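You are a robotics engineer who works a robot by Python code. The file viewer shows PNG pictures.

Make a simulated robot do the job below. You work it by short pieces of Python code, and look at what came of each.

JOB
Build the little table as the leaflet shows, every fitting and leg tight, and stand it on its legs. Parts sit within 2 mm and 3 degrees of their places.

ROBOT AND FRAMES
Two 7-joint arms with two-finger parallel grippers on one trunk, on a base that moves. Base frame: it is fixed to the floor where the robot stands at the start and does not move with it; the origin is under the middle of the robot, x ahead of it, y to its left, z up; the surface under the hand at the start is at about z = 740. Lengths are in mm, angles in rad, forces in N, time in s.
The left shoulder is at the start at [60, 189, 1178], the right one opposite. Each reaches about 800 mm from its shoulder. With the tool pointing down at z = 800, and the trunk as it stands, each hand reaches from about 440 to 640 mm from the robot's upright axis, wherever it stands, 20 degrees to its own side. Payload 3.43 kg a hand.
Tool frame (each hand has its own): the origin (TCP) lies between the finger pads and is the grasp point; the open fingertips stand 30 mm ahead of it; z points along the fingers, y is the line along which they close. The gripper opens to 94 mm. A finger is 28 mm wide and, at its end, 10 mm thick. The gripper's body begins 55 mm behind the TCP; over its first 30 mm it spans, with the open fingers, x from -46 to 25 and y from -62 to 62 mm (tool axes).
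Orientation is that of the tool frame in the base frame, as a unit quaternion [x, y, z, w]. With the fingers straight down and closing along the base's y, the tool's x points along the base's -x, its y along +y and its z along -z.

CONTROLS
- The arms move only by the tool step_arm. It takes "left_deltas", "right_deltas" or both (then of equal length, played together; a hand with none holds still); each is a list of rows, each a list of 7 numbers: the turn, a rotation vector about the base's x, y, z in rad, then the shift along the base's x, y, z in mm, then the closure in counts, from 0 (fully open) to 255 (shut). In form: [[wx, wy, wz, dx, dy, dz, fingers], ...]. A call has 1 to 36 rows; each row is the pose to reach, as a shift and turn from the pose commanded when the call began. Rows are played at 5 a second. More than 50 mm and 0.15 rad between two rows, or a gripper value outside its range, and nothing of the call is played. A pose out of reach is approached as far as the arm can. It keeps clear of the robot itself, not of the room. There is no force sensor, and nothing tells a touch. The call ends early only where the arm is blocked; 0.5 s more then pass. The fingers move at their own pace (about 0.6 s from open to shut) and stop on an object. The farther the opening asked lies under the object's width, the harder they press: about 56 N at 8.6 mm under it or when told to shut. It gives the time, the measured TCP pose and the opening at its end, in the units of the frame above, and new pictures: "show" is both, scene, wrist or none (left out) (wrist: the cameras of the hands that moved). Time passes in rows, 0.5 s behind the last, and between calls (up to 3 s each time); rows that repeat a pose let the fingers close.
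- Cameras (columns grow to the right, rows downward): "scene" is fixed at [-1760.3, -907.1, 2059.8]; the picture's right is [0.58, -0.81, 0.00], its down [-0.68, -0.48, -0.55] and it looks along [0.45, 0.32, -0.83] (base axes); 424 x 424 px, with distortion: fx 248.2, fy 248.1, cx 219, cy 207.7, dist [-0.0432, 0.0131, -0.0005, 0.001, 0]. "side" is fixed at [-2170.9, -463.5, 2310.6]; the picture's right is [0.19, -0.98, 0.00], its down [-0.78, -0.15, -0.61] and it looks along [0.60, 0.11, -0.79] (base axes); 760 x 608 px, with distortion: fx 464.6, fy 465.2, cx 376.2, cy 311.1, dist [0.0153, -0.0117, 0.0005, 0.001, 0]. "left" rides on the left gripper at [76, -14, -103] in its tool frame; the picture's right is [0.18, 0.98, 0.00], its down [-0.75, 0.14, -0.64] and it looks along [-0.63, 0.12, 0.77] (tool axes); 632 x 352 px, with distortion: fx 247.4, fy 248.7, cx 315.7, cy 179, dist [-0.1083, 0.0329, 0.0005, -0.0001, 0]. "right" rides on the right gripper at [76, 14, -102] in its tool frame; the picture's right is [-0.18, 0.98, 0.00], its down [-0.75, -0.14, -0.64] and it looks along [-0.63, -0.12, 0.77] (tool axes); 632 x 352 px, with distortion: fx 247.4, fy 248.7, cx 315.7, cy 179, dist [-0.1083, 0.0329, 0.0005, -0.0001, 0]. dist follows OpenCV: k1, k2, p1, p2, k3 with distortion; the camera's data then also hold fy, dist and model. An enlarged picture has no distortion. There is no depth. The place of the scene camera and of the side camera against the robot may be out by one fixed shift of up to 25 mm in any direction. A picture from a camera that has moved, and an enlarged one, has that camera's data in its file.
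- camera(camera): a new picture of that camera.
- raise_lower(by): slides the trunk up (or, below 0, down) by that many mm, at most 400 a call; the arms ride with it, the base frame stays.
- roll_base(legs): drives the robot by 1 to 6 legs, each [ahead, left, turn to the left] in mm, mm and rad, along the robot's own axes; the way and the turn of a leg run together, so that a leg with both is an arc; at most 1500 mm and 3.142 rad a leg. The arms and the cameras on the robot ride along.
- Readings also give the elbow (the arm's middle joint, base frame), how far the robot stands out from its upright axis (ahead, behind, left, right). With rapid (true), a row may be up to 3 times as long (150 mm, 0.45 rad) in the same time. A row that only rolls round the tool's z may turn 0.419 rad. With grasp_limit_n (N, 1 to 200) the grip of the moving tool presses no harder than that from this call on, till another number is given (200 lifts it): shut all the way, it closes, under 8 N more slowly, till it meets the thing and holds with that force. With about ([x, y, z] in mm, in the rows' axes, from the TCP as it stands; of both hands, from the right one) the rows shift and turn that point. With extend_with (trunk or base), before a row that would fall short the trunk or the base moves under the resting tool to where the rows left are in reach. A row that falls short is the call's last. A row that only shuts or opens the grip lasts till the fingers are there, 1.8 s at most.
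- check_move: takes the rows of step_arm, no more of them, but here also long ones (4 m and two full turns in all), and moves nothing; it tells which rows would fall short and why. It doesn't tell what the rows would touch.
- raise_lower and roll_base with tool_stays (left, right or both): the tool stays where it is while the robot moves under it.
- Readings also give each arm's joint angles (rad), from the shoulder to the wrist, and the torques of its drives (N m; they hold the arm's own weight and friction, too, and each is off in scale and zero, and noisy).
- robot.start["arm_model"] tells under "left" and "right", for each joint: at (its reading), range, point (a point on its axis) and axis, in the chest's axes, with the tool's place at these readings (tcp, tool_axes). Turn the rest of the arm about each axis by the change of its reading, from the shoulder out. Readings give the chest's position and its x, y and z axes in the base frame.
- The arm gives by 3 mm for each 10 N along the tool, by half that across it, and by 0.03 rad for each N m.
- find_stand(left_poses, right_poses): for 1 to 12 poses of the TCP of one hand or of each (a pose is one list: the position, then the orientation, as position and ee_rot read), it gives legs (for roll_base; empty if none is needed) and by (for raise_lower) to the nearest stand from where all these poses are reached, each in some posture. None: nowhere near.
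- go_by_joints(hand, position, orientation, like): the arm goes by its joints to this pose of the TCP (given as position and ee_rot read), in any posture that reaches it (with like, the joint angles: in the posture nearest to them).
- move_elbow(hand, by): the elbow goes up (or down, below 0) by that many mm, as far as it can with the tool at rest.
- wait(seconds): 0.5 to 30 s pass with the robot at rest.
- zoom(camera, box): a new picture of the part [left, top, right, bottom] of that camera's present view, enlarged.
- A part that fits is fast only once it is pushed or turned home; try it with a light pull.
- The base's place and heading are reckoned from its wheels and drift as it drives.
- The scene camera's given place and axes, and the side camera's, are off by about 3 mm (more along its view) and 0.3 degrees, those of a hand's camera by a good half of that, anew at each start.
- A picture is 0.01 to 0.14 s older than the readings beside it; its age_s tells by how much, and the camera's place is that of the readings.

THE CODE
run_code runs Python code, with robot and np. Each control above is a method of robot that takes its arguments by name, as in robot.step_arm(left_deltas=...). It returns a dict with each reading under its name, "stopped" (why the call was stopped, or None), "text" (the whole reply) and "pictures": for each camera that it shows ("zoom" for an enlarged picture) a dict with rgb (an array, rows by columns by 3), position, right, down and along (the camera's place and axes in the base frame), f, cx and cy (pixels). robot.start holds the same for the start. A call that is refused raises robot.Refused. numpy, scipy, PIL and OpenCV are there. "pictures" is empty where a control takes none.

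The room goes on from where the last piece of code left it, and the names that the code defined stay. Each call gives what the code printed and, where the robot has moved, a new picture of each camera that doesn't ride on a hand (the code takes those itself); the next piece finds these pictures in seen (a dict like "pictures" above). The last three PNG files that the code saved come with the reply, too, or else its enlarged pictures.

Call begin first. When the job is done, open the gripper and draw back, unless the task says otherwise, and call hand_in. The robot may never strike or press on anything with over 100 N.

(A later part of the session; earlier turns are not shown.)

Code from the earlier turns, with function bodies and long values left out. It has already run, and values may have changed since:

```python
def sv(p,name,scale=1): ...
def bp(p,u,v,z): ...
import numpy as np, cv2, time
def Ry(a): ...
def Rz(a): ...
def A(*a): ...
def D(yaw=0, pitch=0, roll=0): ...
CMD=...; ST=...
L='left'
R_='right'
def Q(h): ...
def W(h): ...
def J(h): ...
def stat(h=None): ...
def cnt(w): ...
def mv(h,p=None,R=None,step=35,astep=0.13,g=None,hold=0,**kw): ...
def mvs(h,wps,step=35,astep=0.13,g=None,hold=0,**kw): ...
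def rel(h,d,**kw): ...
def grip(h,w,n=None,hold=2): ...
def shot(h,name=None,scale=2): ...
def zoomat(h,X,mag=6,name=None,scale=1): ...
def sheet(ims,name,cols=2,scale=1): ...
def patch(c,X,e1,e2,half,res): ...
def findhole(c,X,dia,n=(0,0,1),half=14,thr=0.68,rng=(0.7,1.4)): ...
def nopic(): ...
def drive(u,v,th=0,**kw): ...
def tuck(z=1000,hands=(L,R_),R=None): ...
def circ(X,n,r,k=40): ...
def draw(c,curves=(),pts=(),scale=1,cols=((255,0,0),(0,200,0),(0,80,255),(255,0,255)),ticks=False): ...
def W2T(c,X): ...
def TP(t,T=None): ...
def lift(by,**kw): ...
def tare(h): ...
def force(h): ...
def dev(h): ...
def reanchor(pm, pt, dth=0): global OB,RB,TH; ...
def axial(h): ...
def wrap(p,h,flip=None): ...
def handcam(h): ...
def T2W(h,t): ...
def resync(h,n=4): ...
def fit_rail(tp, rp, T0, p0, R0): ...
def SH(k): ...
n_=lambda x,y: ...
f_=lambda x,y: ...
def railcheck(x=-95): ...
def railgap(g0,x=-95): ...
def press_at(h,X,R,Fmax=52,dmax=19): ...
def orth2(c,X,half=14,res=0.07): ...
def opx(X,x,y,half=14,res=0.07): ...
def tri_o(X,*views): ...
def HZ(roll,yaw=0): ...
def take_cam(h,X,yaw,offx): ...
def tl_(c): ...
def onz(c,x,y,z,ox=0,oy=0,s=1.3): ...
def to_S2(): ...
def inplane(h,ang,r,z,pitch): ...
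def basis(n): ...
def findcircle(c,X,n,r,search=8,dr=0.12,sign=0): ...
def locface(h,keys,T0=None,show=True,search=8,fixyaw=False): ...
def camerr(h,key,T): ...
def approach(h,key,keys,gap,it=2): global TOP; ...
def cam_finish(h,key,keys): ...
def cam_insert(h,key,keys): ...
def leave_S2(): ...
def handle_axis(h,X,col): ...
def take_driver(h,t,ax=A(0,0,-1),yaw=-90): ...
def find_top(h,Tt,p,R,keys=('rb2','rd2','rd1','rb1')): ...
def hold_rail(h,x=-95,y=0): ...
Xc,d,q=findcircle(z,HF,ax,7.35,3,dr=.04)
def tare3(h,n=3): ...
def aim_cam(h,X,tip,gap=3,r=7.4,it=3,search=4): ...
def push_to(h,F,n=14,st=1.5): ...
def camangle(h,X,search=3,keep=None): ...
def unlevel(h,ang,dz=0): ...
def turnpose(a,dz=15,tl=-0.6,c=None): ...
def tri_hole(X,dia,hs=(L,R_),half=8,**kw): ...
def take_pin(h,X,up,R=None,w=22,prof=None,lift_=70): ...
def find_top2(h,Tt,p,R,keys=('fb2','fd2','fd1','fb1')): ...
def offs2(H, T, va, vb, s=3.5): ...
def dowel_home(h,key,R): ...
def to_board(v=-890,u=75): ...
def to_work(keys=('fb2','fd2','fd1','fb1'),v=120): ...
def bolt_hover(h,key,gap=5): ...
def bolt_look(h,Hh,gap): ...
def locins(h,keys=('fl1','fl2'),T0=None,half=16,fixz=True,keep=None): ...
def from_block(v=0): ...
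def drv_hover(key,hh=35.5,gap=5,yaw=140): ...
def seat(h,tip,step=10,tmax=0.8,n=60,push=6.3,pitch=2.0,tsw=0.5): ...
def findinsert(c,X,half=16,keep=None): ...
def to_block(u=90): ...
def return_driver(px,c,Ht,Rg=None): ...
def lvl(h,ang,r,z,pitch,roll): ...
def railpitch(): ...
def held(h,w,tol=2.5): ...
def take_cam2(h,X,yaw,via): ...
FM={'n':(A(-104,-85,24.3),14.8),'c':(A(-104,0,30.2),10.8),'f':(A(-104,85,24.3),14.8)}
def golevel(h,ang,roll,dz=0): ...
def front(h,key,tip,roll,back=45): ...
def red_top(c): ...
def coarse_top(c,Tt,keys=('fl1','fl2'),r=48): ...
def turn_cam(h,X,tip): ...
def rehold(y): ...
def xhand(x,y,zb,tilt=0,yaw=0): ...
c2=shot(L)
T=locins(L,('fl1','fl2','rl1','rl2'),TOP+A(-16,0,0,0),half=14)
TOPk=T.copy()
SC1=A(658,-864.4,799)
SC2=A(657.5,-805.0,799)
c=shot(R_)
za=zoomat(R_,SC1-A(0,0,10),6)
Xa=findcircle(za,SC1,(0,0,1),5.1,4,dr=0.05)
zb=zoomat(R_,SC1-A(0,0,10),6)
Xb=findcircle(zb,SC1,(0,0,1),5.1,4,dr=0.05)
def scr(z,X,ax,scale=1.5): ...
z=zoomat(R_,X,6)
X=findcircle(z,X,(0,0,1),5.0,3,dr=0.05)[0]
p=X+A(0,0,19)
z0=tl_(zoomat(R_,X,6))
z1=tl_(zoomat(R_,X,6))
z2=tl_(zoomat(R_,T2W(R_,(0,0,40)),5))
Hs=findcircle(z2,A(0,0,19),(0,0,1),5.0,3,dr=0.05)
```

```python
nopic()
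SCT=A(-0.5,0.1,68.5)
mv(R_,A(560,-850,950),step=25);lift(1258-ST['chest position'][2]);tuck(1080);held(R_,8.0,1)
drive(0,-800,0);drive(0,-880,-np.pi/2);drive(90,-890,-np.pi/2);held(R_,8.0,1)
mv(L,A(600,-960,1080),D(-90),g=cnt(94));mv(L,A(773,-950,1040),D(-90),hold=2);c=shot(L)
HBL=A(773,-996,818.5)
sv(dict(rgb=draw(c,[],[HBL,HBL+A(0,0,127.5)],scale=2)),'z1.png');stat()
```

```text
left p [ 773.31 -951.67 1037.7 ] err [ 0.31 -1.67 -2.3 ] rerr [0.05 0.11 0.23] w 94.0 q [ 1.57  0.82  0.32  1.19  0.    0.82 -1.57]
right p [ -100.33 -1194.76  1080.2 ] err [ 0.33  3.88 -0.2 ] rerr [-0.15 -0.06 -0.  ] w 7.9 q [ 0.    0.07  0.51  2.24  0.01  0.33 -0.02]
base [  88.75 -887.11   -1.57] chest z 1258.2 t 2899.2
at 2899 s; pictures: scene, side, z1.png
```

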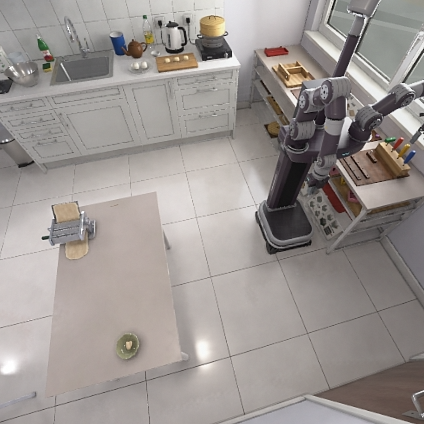

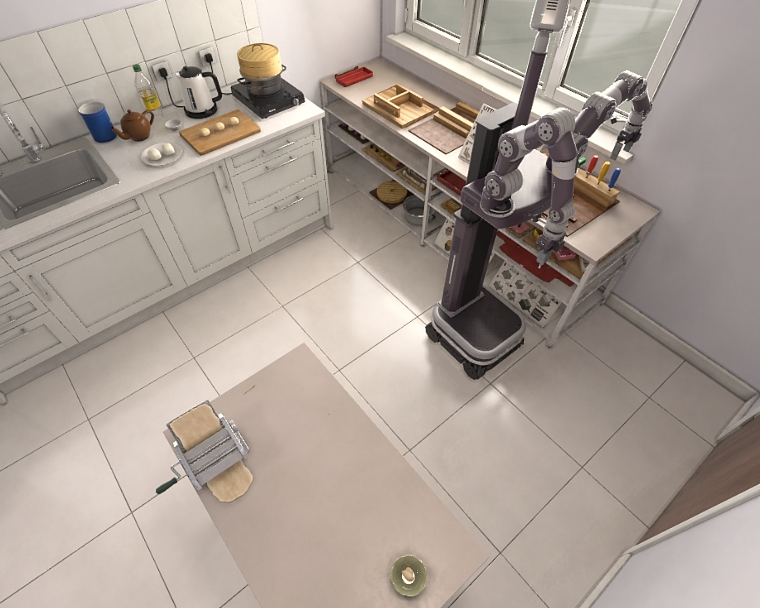

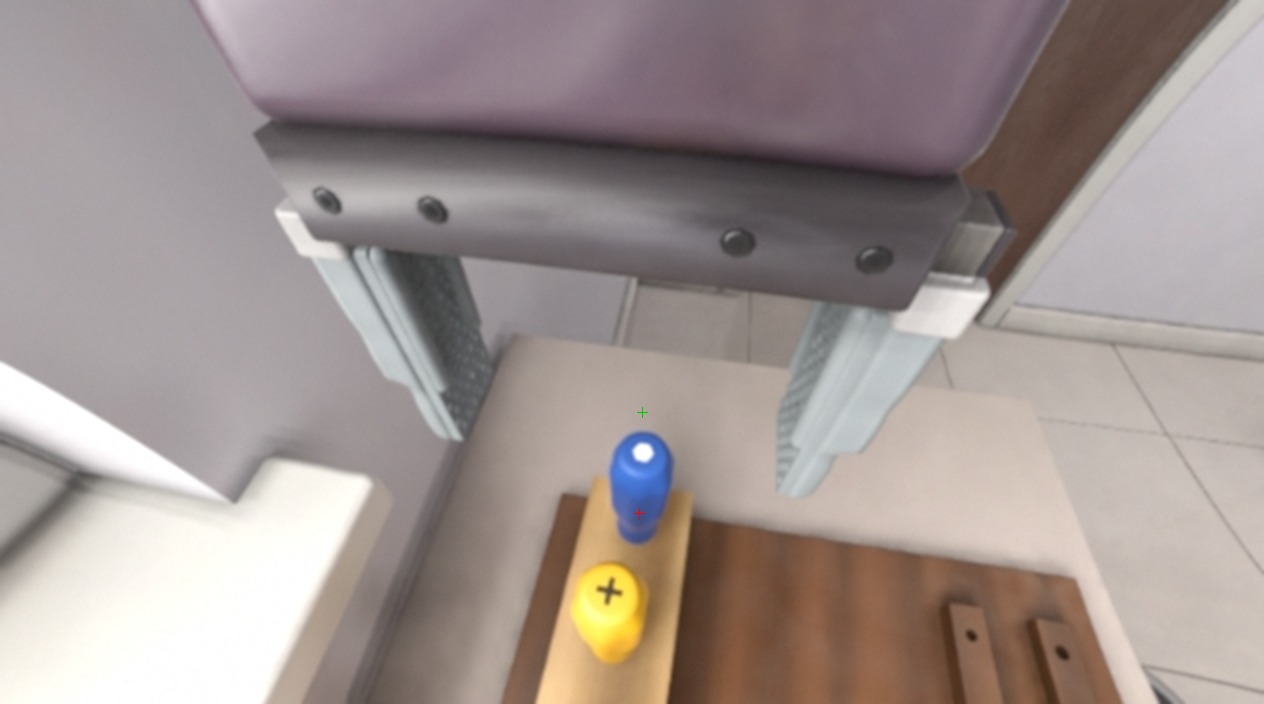

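```python
nopic()
resync(L)
X=bp(c,643/2,452/2,946);print(X)
t,axd=handle_axis(L,X,'blue');print(t,axd,t+axd*(t[2]-818.5))
```

```text
resync left [ 1.16 -0.49 -2.07] [0.05 0.11 0.23]
[ 769.13 -975.53  946.  ]
top [ 769.   -975.86  944.86] [0.52, 0.52] lean [ 0.6  -0.62]
[ 769.   -975.86  944.86] [ 0.01 -0.01 -1.  ] [ 770.33 -977.22  818.51]
at 2907 s; pictures: scene, side, z1.png
```

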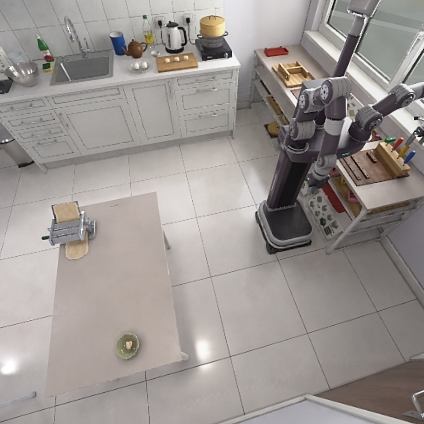

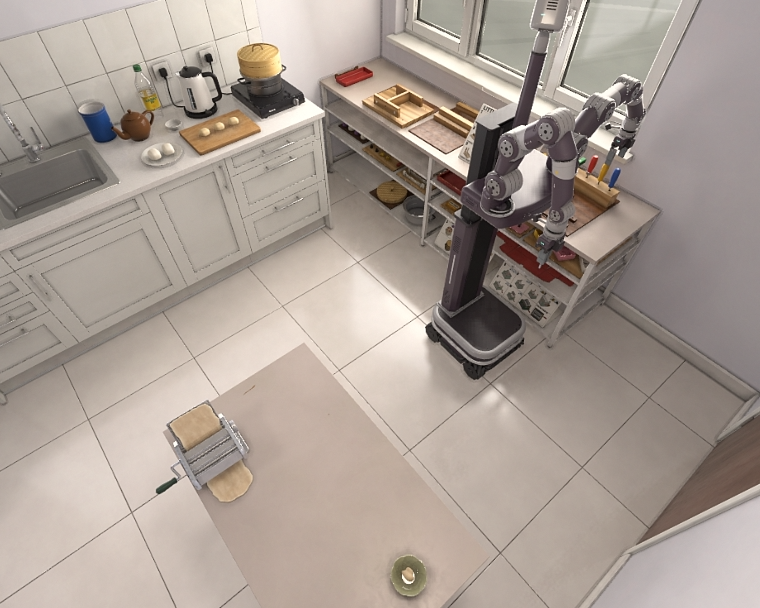

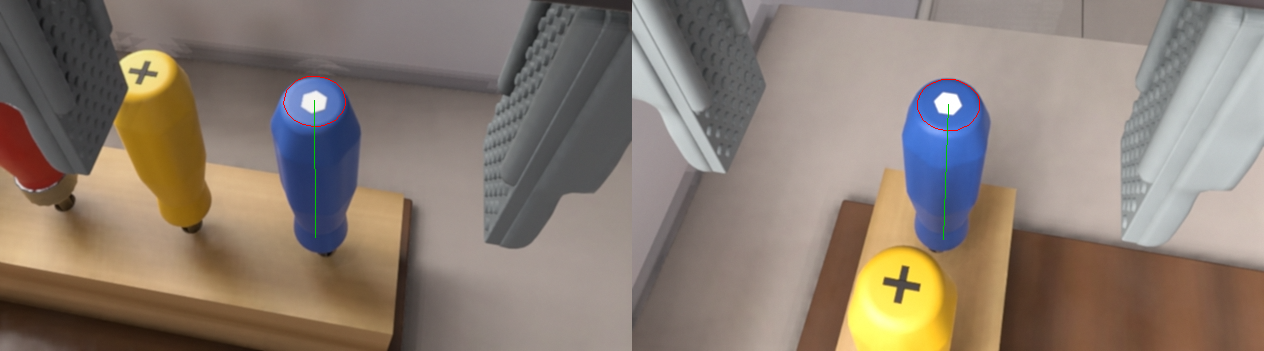

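```python
nopic()
z=zoomat(L,t,6);pm=patch(z,t,A(0,-1,0),A(-1,0,0),16,0.08)[0]
take_driver(L,t,axd)
reanchor(A(771.5,-977.0,0),HBL,0)
mv(L,A(720,-985,1060),D(-90),step=20,hold=2);resync(L);mv(L,A(720,-985,1060),D(-90),hold=2)
z=zoomat(L,T2W(L,(0,0,125)),6);c=shot(L);z2=zoomat(L,HBL,6);print(findhole(z2,HBL,11,half=14,thr=0.8))
sheet([pm,c,draw(z,[],[T2W(L,(0,0,136.5))]),z2],'z1.png',2,1.5);stat()
```

```text
depth 57 (7.979329553601891, 3.1112536340705557)
27.7
reanchor [  1.5 -19. ] 0 base [  90.25 -906.11   -1.57]
resync left [-0.27  0.31  1.3 ] [-0.2  -0.17 -0.28]
(array([  774.19, -1000.66,   818.5 ]), np.float64(10.916157244734244))
left p [ 719.62 -985.31 1060.2 ] err [-0.38 -0.31  0.2 ] rerr [-0.05 -0.11  0.33] w 27.7 q [ 1.53  0.57  0.43  1.43  0.    0.7  -1.53]
right p [  -97.99 -1213.92  1080.3 ] err [ 1.17  3.71 -0.1 ] rerr [-0.15 -0.06 -0.  ] w 7.9 q [ 0.    0.07  0.51  2.24  0.01  0.33 -0.02]
base [  90.32 -906.04   -1.57] chest z 1258.9 t 2922.8
at 2923 s; pictures: scene, side, z1.png
```

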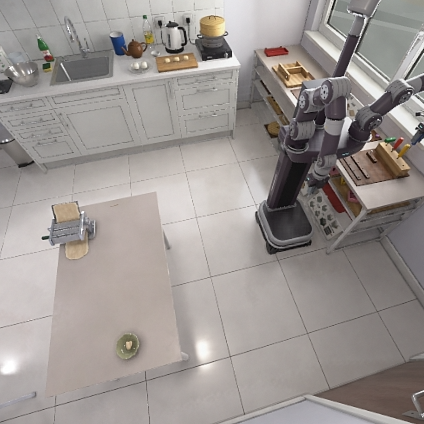

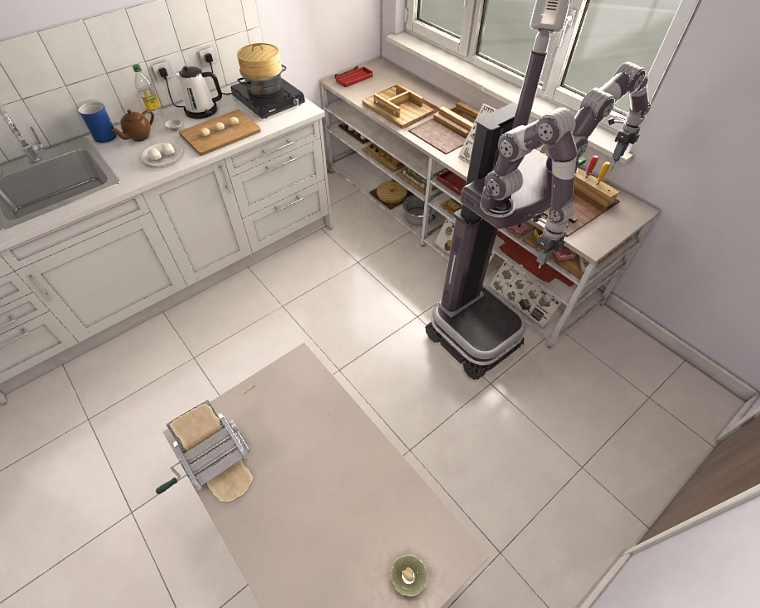

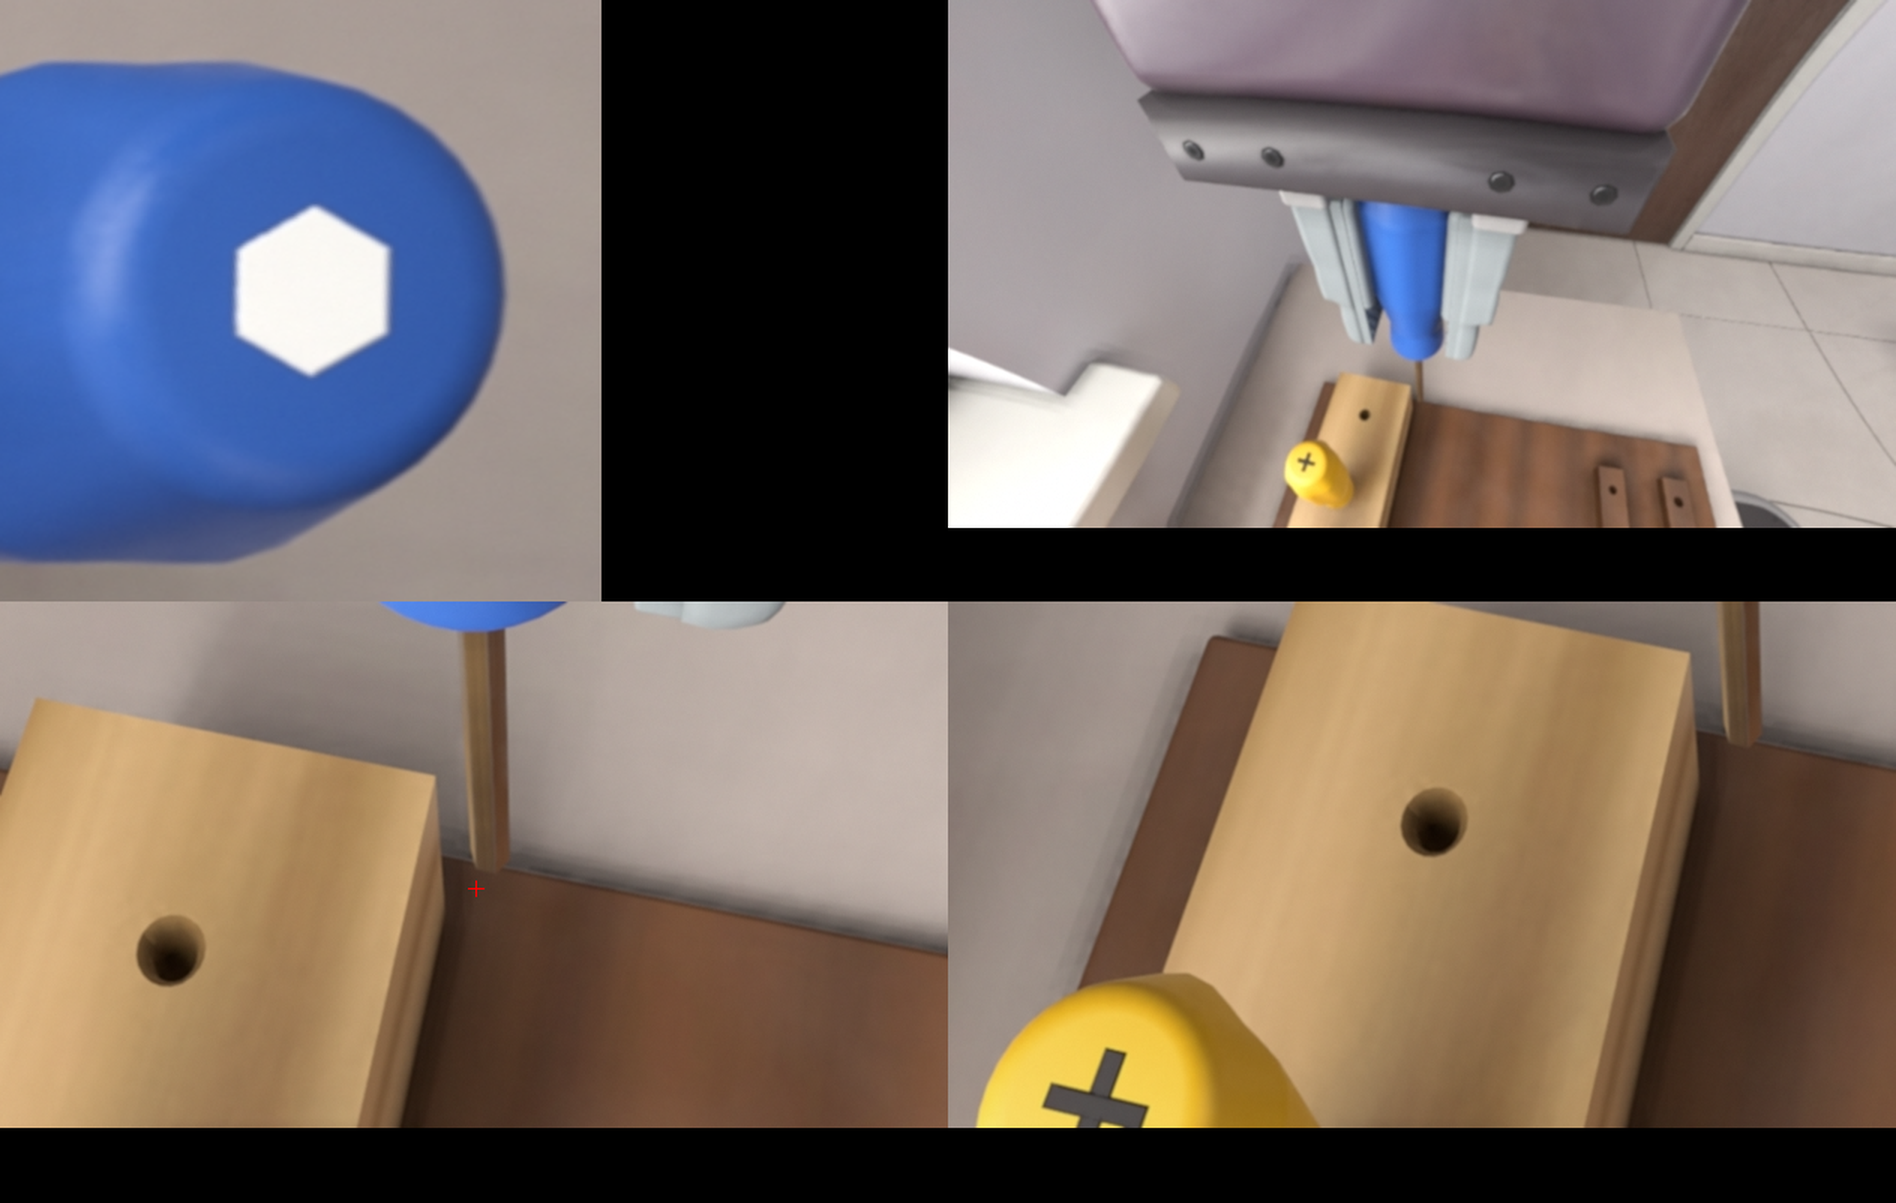

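```python
nopic()
reanchor(A(774.19,-1000.66,0),HBL,0)
TIPD=A(-1.8,-1.0,134)
mv(L,A(600,-980,1080),D(-90));tuck(1080);drive(0,-880,-np.pi/2);drive(0,-800,0);to_S2();held(R_,8,1)
lift(1135-ST['chest position'][2]);tuck(1000)
mv(R_,A(430,290,960),D(30),hold=2);c=shot(R_,'z1.png');stat()
T=coarse_top(c,TOPk,keys=('fl1','fl2'))
```

```text
reanchor [-1.19  4.66] 0 base [  89.13 -901.38   -1.57]
left p [103.92 398.34 998.3 ] err [ 0.29 -0.54 -1.7 ] rerr [-0.   -0.16  0.23] w 27.7 q [ 0.   -0.09  0.55  2.15  0.    0.52 -0.  ]
right p [427.84 290.42 956.1 ] err [-2.16  0.42 -3.9 ] rerr [-0.07  0.09 -0.02] w 8.0 q [-0.17  0.51  0.33  1.64  0.    0.66  0.43]
base [17.5  45.63  0.78] chest z 1136.9 t 2953.7
coarse (np.float64(0.35786765620891997), array([570.77, 336.44, 770.9 ,   0.26]))
at 2954 s; pictures: scene, side, z1.png
```

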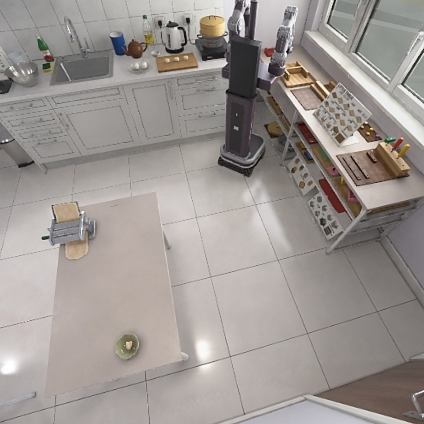

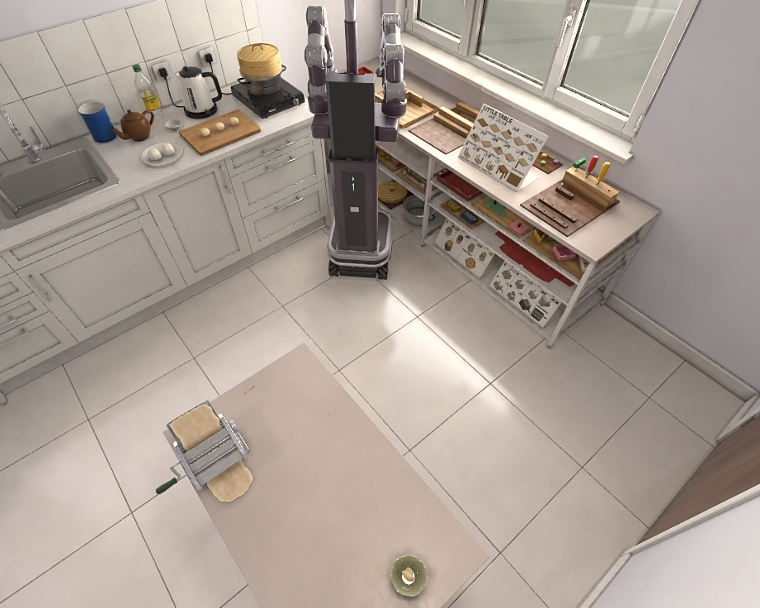

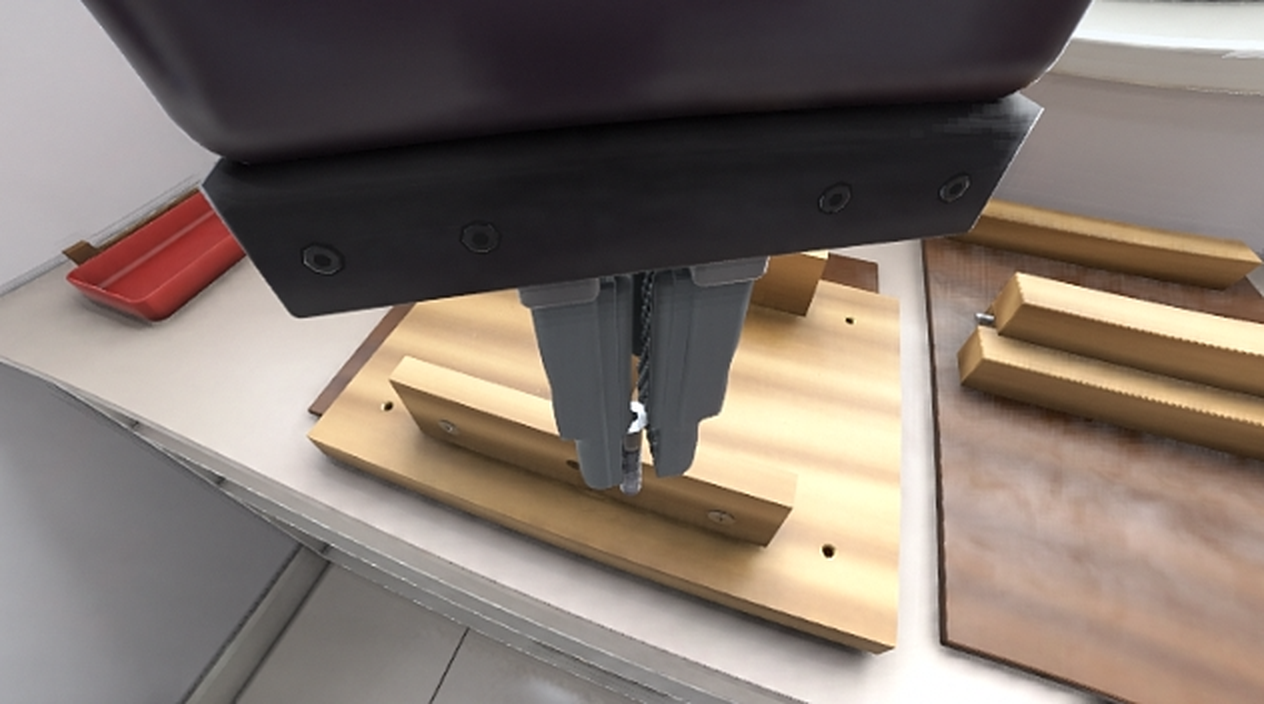

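```python
nopic()
resync(R_);mv(R_,A(430,290,960),D(30),hold=2)
T=locins(R_,('fl1','fl2','rl1'),T,half=12);reanchor(T,TOPk,T[3]-TOPk[3]);TOP=TOPk.copy()
tuck(1000);drive(5,37,0.8)
mv(R_,A(410,315,950),D(30),hold=2);resync(R_);mv(R_,A(410,315,950),D(30),hold=2)
T=locins(R_,('fl1','fl2','rl1'),TOP,half=16);reanchor(T,TOPk,T[3]-TOPk[3]);stat();print(FM)
```

```text
resync right [-2.52 -0.74 -2.35] [-0.07  0.09 -0.02]
locins ['fl1', 'fl2', 'rl1'] [570.69 336.89 770.9    0.22] res 1.34
reanchor [-26.92  27.55] -0.63 base [-6.23 67.16  0.79]
resync right [1.59 0.48 0.08] [-0.12  0.16  0.16]
locins ['fl1', 'fl2', 'rl1'] [545.69 365.25 770.9    0.9 ] res 0.52
reanchor [-1.92 -0.8 ] 0.04 base [-2.28 33.75  0.8 ]
left p [ 84.26 391.93 999.5 ] err [-0.14  0.29 -0.1 ] rerr [ 0. -0. -0.] w 27.7 q [ 0.   -0.09  0.55  2.15  0.    0.53 -0.  ]
right p [406.67 314.   949.8 ] err [-1.38 -0.29 -0.2 ] rerr [ 0.44  0.18 -0.31] w 7.9 q [-0.21  0.58  0.33  1.54  0.01  0.69  0.49]
base [-2.28 33.75  0.8 ] chest z 1136.3 t 2966.4
{'n': (array([-104.7,  -85. ,   24.3]), 14.7), 'c': (array([-104. ,    0. ,   30.2]), 10.8), 'f': (array([-104.8,   85. ,   24.3]), 14.7)}
at 2966 s; pictures: scene, side
```

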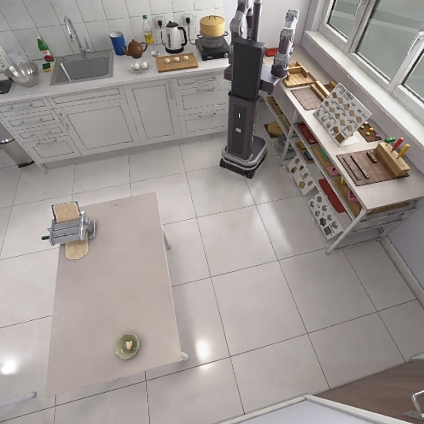

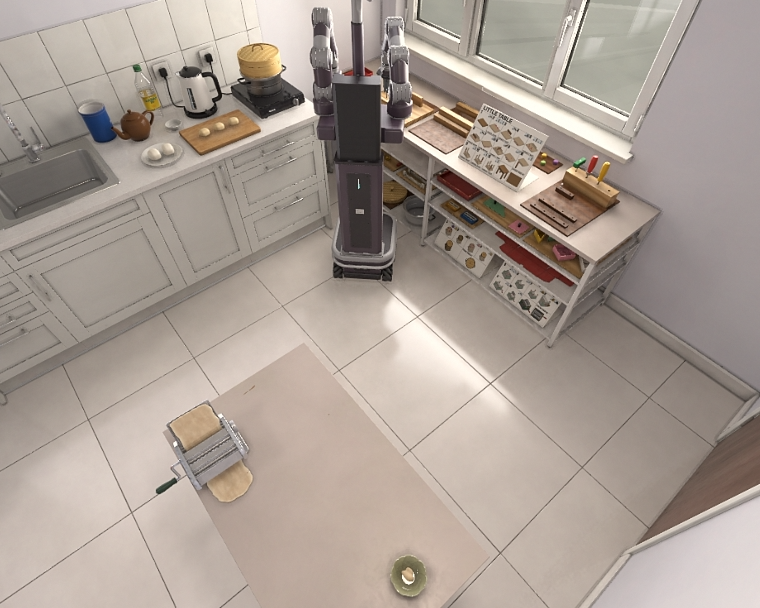

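```python
nopic()
TOP=TOPk.copy()
mv(L,A(200,480,1040),D(20));mv(L,A(330,530,1020),D(-45),hold=1)
golevel(R_,62,90);held(R_,8,1);print(J(R_))
front(R_,'c',SCT,90,back=25);held(R_,8,1);stat()
Xc=TP(FM['c'][0])
c=shot(R_);c2=shot(L);z=zoomat(R_,T2W(R_,(0,0,75)),6);z2=zoomat(L,T2W(R_,(0,0,65)),6)
def sc2(k,s=1.5):
    return draw(k,[circ(T2W(R_,SCT-A(0,0,49.5)),Q(R_)[:,2],5),circ(T2W(R_,SCT),Q(R_)[:,2],2.5),circ(Xc,Rz(TOP[3])[:,0],5.4)],scale=s)
sheet([sc2(k) for k in (c,c2,z,z2)],'z1.png',2)
```

```text
Traceback (most recent call last):
  File "code262", line 3, in <module>
    mv(L,A(200,480,1040),D(20));mv(L,A(330,530,1020),D(-45),hold=1)
                                ~~^^^^^^^^^^^^^^^^^^^^^^^^^^^^^^^^^
Stop: CHECK: left hand would fall short: row 6, 7, 8, 9, 10 (row 6: joint 6 at its end (1 is at the shoulder); short by 12.0 mm and 0.087 rad; the last pose is in reach with the trunk moved by 100.0 mm; with extend_with the robot looks for a place from which the rows are in reach)
at 2968 s; pictures: scene, side
```

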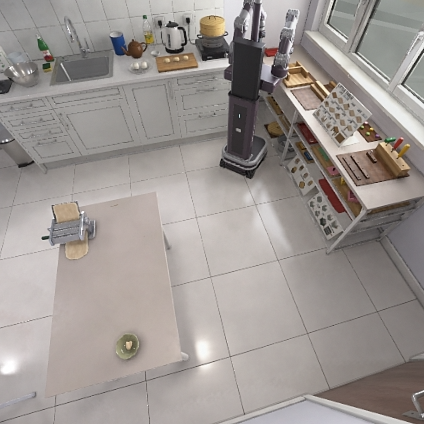

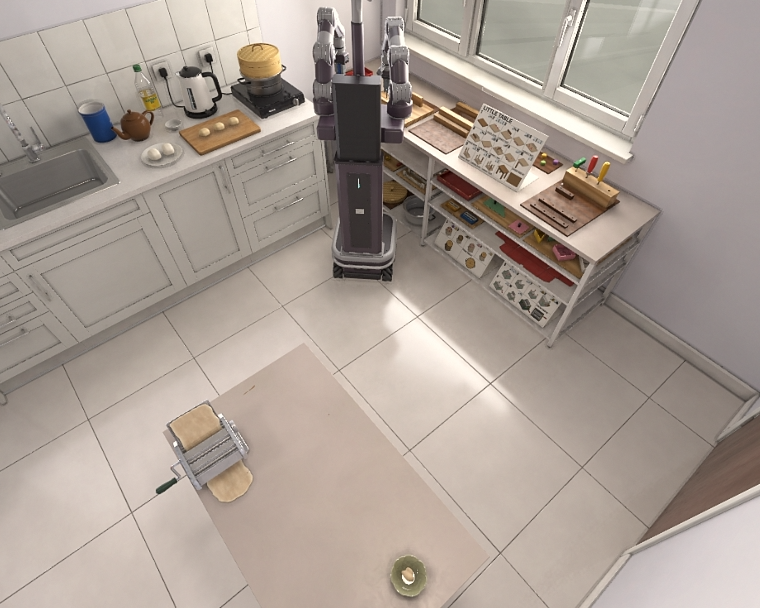

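```python
nopic()
mv(L,A(320,530,1000),Rz(35)@Ry(-14)@Rz(-35)@D(-30),hold=1)
golevel(R_,62,90);held(R_,8,1);print(J(R_))
front(R_,'c',SCT,90,back=25);held(R_,8,1);stat()
Xc=TP(FM['c'][0])
c=shot(R_);c2=shot(L);z=zoomat(R_,T2W(R_,(0,0,75)),6);z2=zoomat(L,T2W(R_,(0,0,65)),6)
def sc2(k,s=1.5):
    return draw(k,[circ(T2W(R_,SCT-A(0,0,49.5)),Q(R_)[:,2],5),circ(T2W(R_,SCT),Q(R_)[:,2],2.5),circ(Xc,Rz(TOP[3])[:,0],5.4)],scale=s)
sheet([sc2(k) for k in (c,c2,z,z2)],'z1.png',2)
```

```text
[-0.29  0.54  1.17  1.54  0.02 -1.69  1.57]
left p [318.49 530.98 999.2 ] err [-1.51  0.98 -0.8 ] rerr [-0.04 -0.31  0.34] w 27.7 q [-0.13  0.68  0.1   1.44  0.03  0.67 -1.21]
right p [346.12 361.21 799.2 ] err [-0.17 -0.79 -1.8 ] rerr [ 0.03  0.07 -0.11] w 8.0 q [-0.86  1.45  0.62  0.68  1.64 -1.6   1.18]
base [-2.28 33.75  0.8 ] chest z 1124.1 t 2980.7
at 2981 s; pictures: scene, side, z1.png
```

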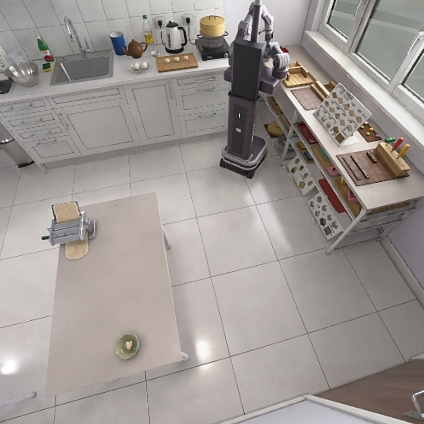

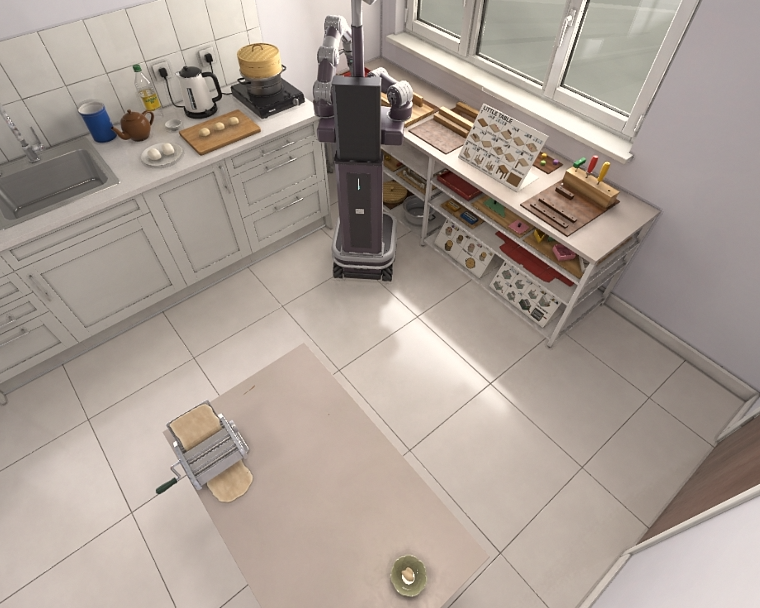

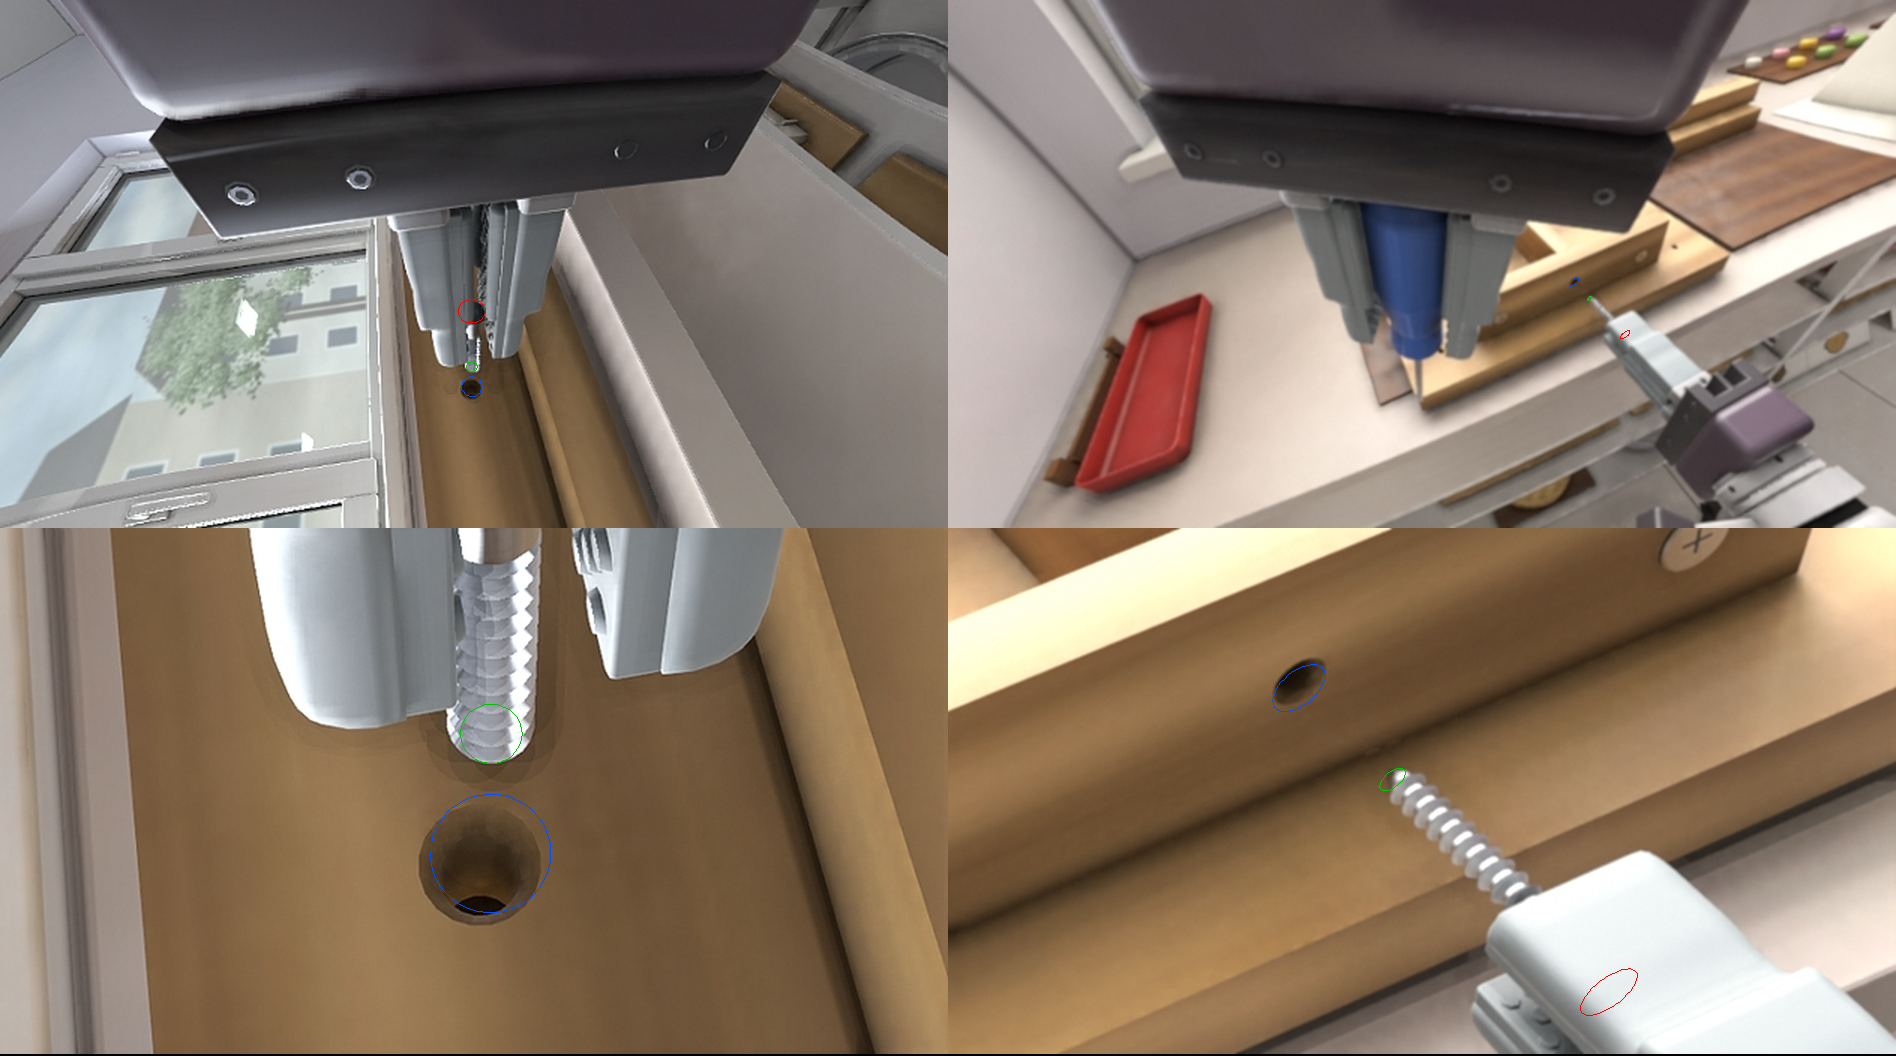

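```python
nopic()
TOP=locface(R_,'ncf',show=False,search=4,fixyaw=True);Xc=TP(FM['c'][0]);ax=Rz(TOP[3])[:,0]
mv(R_,Xc-ax*12-CMD[R_][1]@SCT,step=6,hold=2)
z=zoomat(R_,Xc,6);Y,d,q=findcircle(z,Xc,ax,5.4,2.5,dr=0.05);t=W2T(z,Y)-SCT;print(t,d,q)
rel(R_,CMD[R_][1]@(t-A(0,0,2)),step=4,hold=2)
z=zoomat(R_,Xc,6);z2=zoomat(L,Xc,6);ims=[sc2(z),sc2(z2)]
p0=CMD[R_][0]+ax*2;tare3(R_)
for s in (1,3,5,7,10,13,16,18,19.5,21,22.5,24):
    mv(R_,p0+ax*s,step=3,hold=1);a=axial(R_);print(s,np.round(a,1),dev(R_),W(R_))
    if a[0]>6 or a[1]>2.8: break
z=zoomat(R_,Xc,6);z2=zoomat(L,Xc,6);sheet(ims+[sc2(z),sc2(z2)],'z1.png',2)
```

```text
n [ 0.06 -4.    2.83] 13.82 0.15
c [-0.01  0.83  1.17] 10.93 0.73
locface [533.68 368.81 773.42   0.86] [ 7.1 -0.8 -5.6  0.6  0. ]
[ 0.55 -1.03 12.  ] 10.325925625053985 0.5916059598646074
1 [-0.1  1.2] [-1.23  0.27 -0.99] 7.9
3 [0.7 2. ] [-1.96  0.22 -0.69] 7.9
5 [-0.6  0.7] [-0.75  1.47 -1.39] 7.9
7 [1.4 1.7] [-1.7   0.93  1.31] 7.9
10 [0.2 1.7] [-1.67  0.33 -0.99] 7.9
13 [5.2 3.5] [-3.53  0.54 -0.29] 7.9
at 2986 s; pictures: scene, side, z1.png
```

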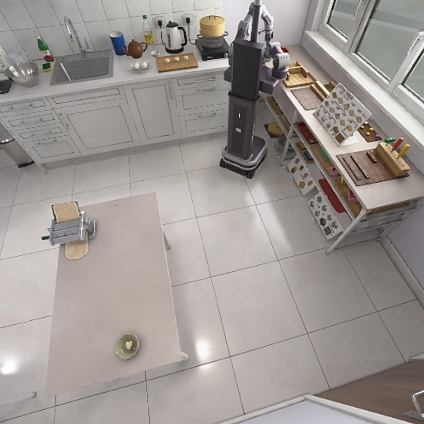

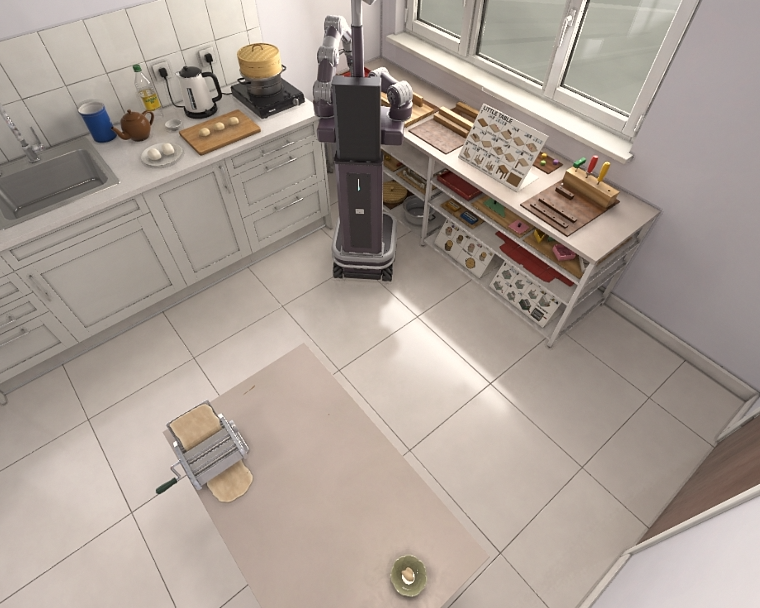

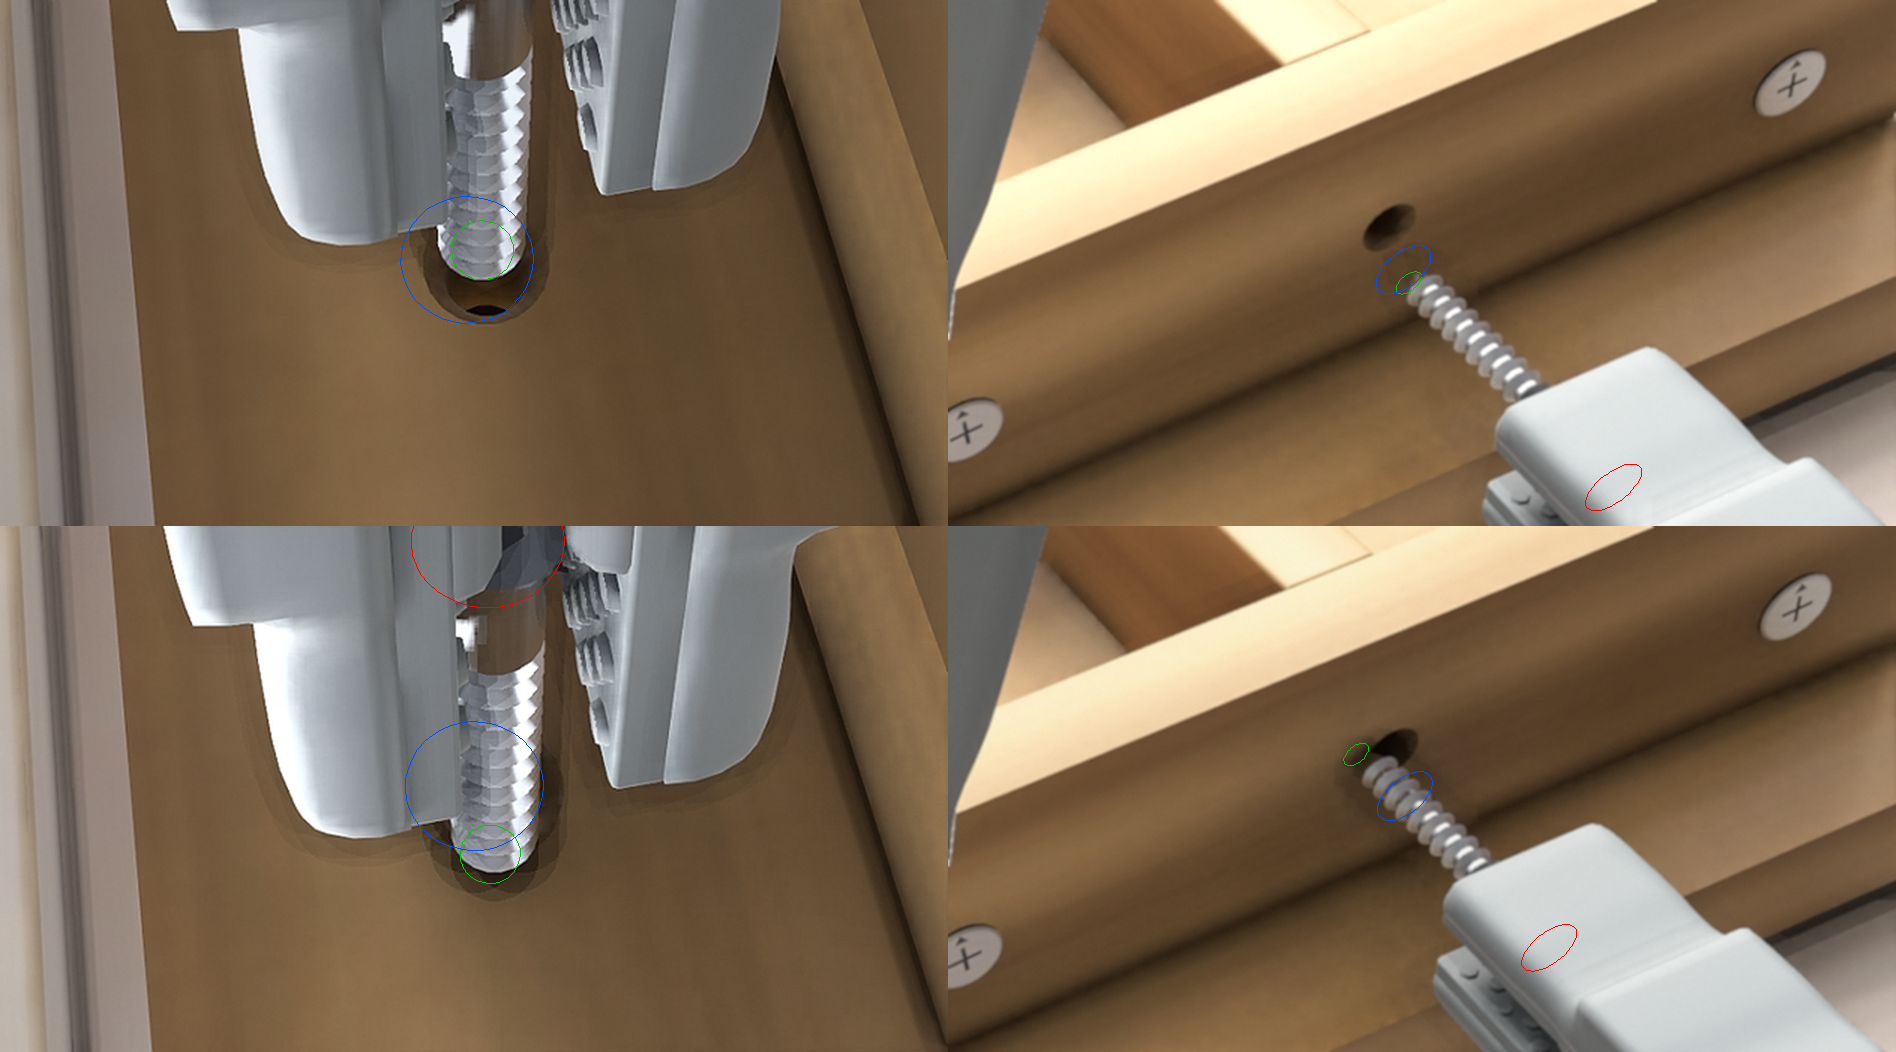

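```python
nopic()
rel(R_,-ax*16,step=5,hold=1)
TOP=TOPk.copy();Xc=TP(FM['c'][0])
mv(R_,Xc+A(0,0.8,1.2)-ax*12-CMD[R_][1]@SCT,step=6,hold=2)
z=zoomat(R_,T2W(R_,(0,0,48)),5);z2=zoomat(L,Xc-ax*15,6)
sheet([sc2(z,2),sc2(z2,2)],'z1.png',1)
for k in (z,z2):
    Y,d,q=findcircle(k,Xc,ax,5.4,3,dr=0.05);print(Y-Xc,d,q)
```

```text
[-0.02  1.17  0.31] 10.868753203074686 0.5999535746002724
[ 0.01 -0.35  1.47] 10.494303279828523 0.6224886776519136
at 2988 s; pictures: scene, side, z1.png
```

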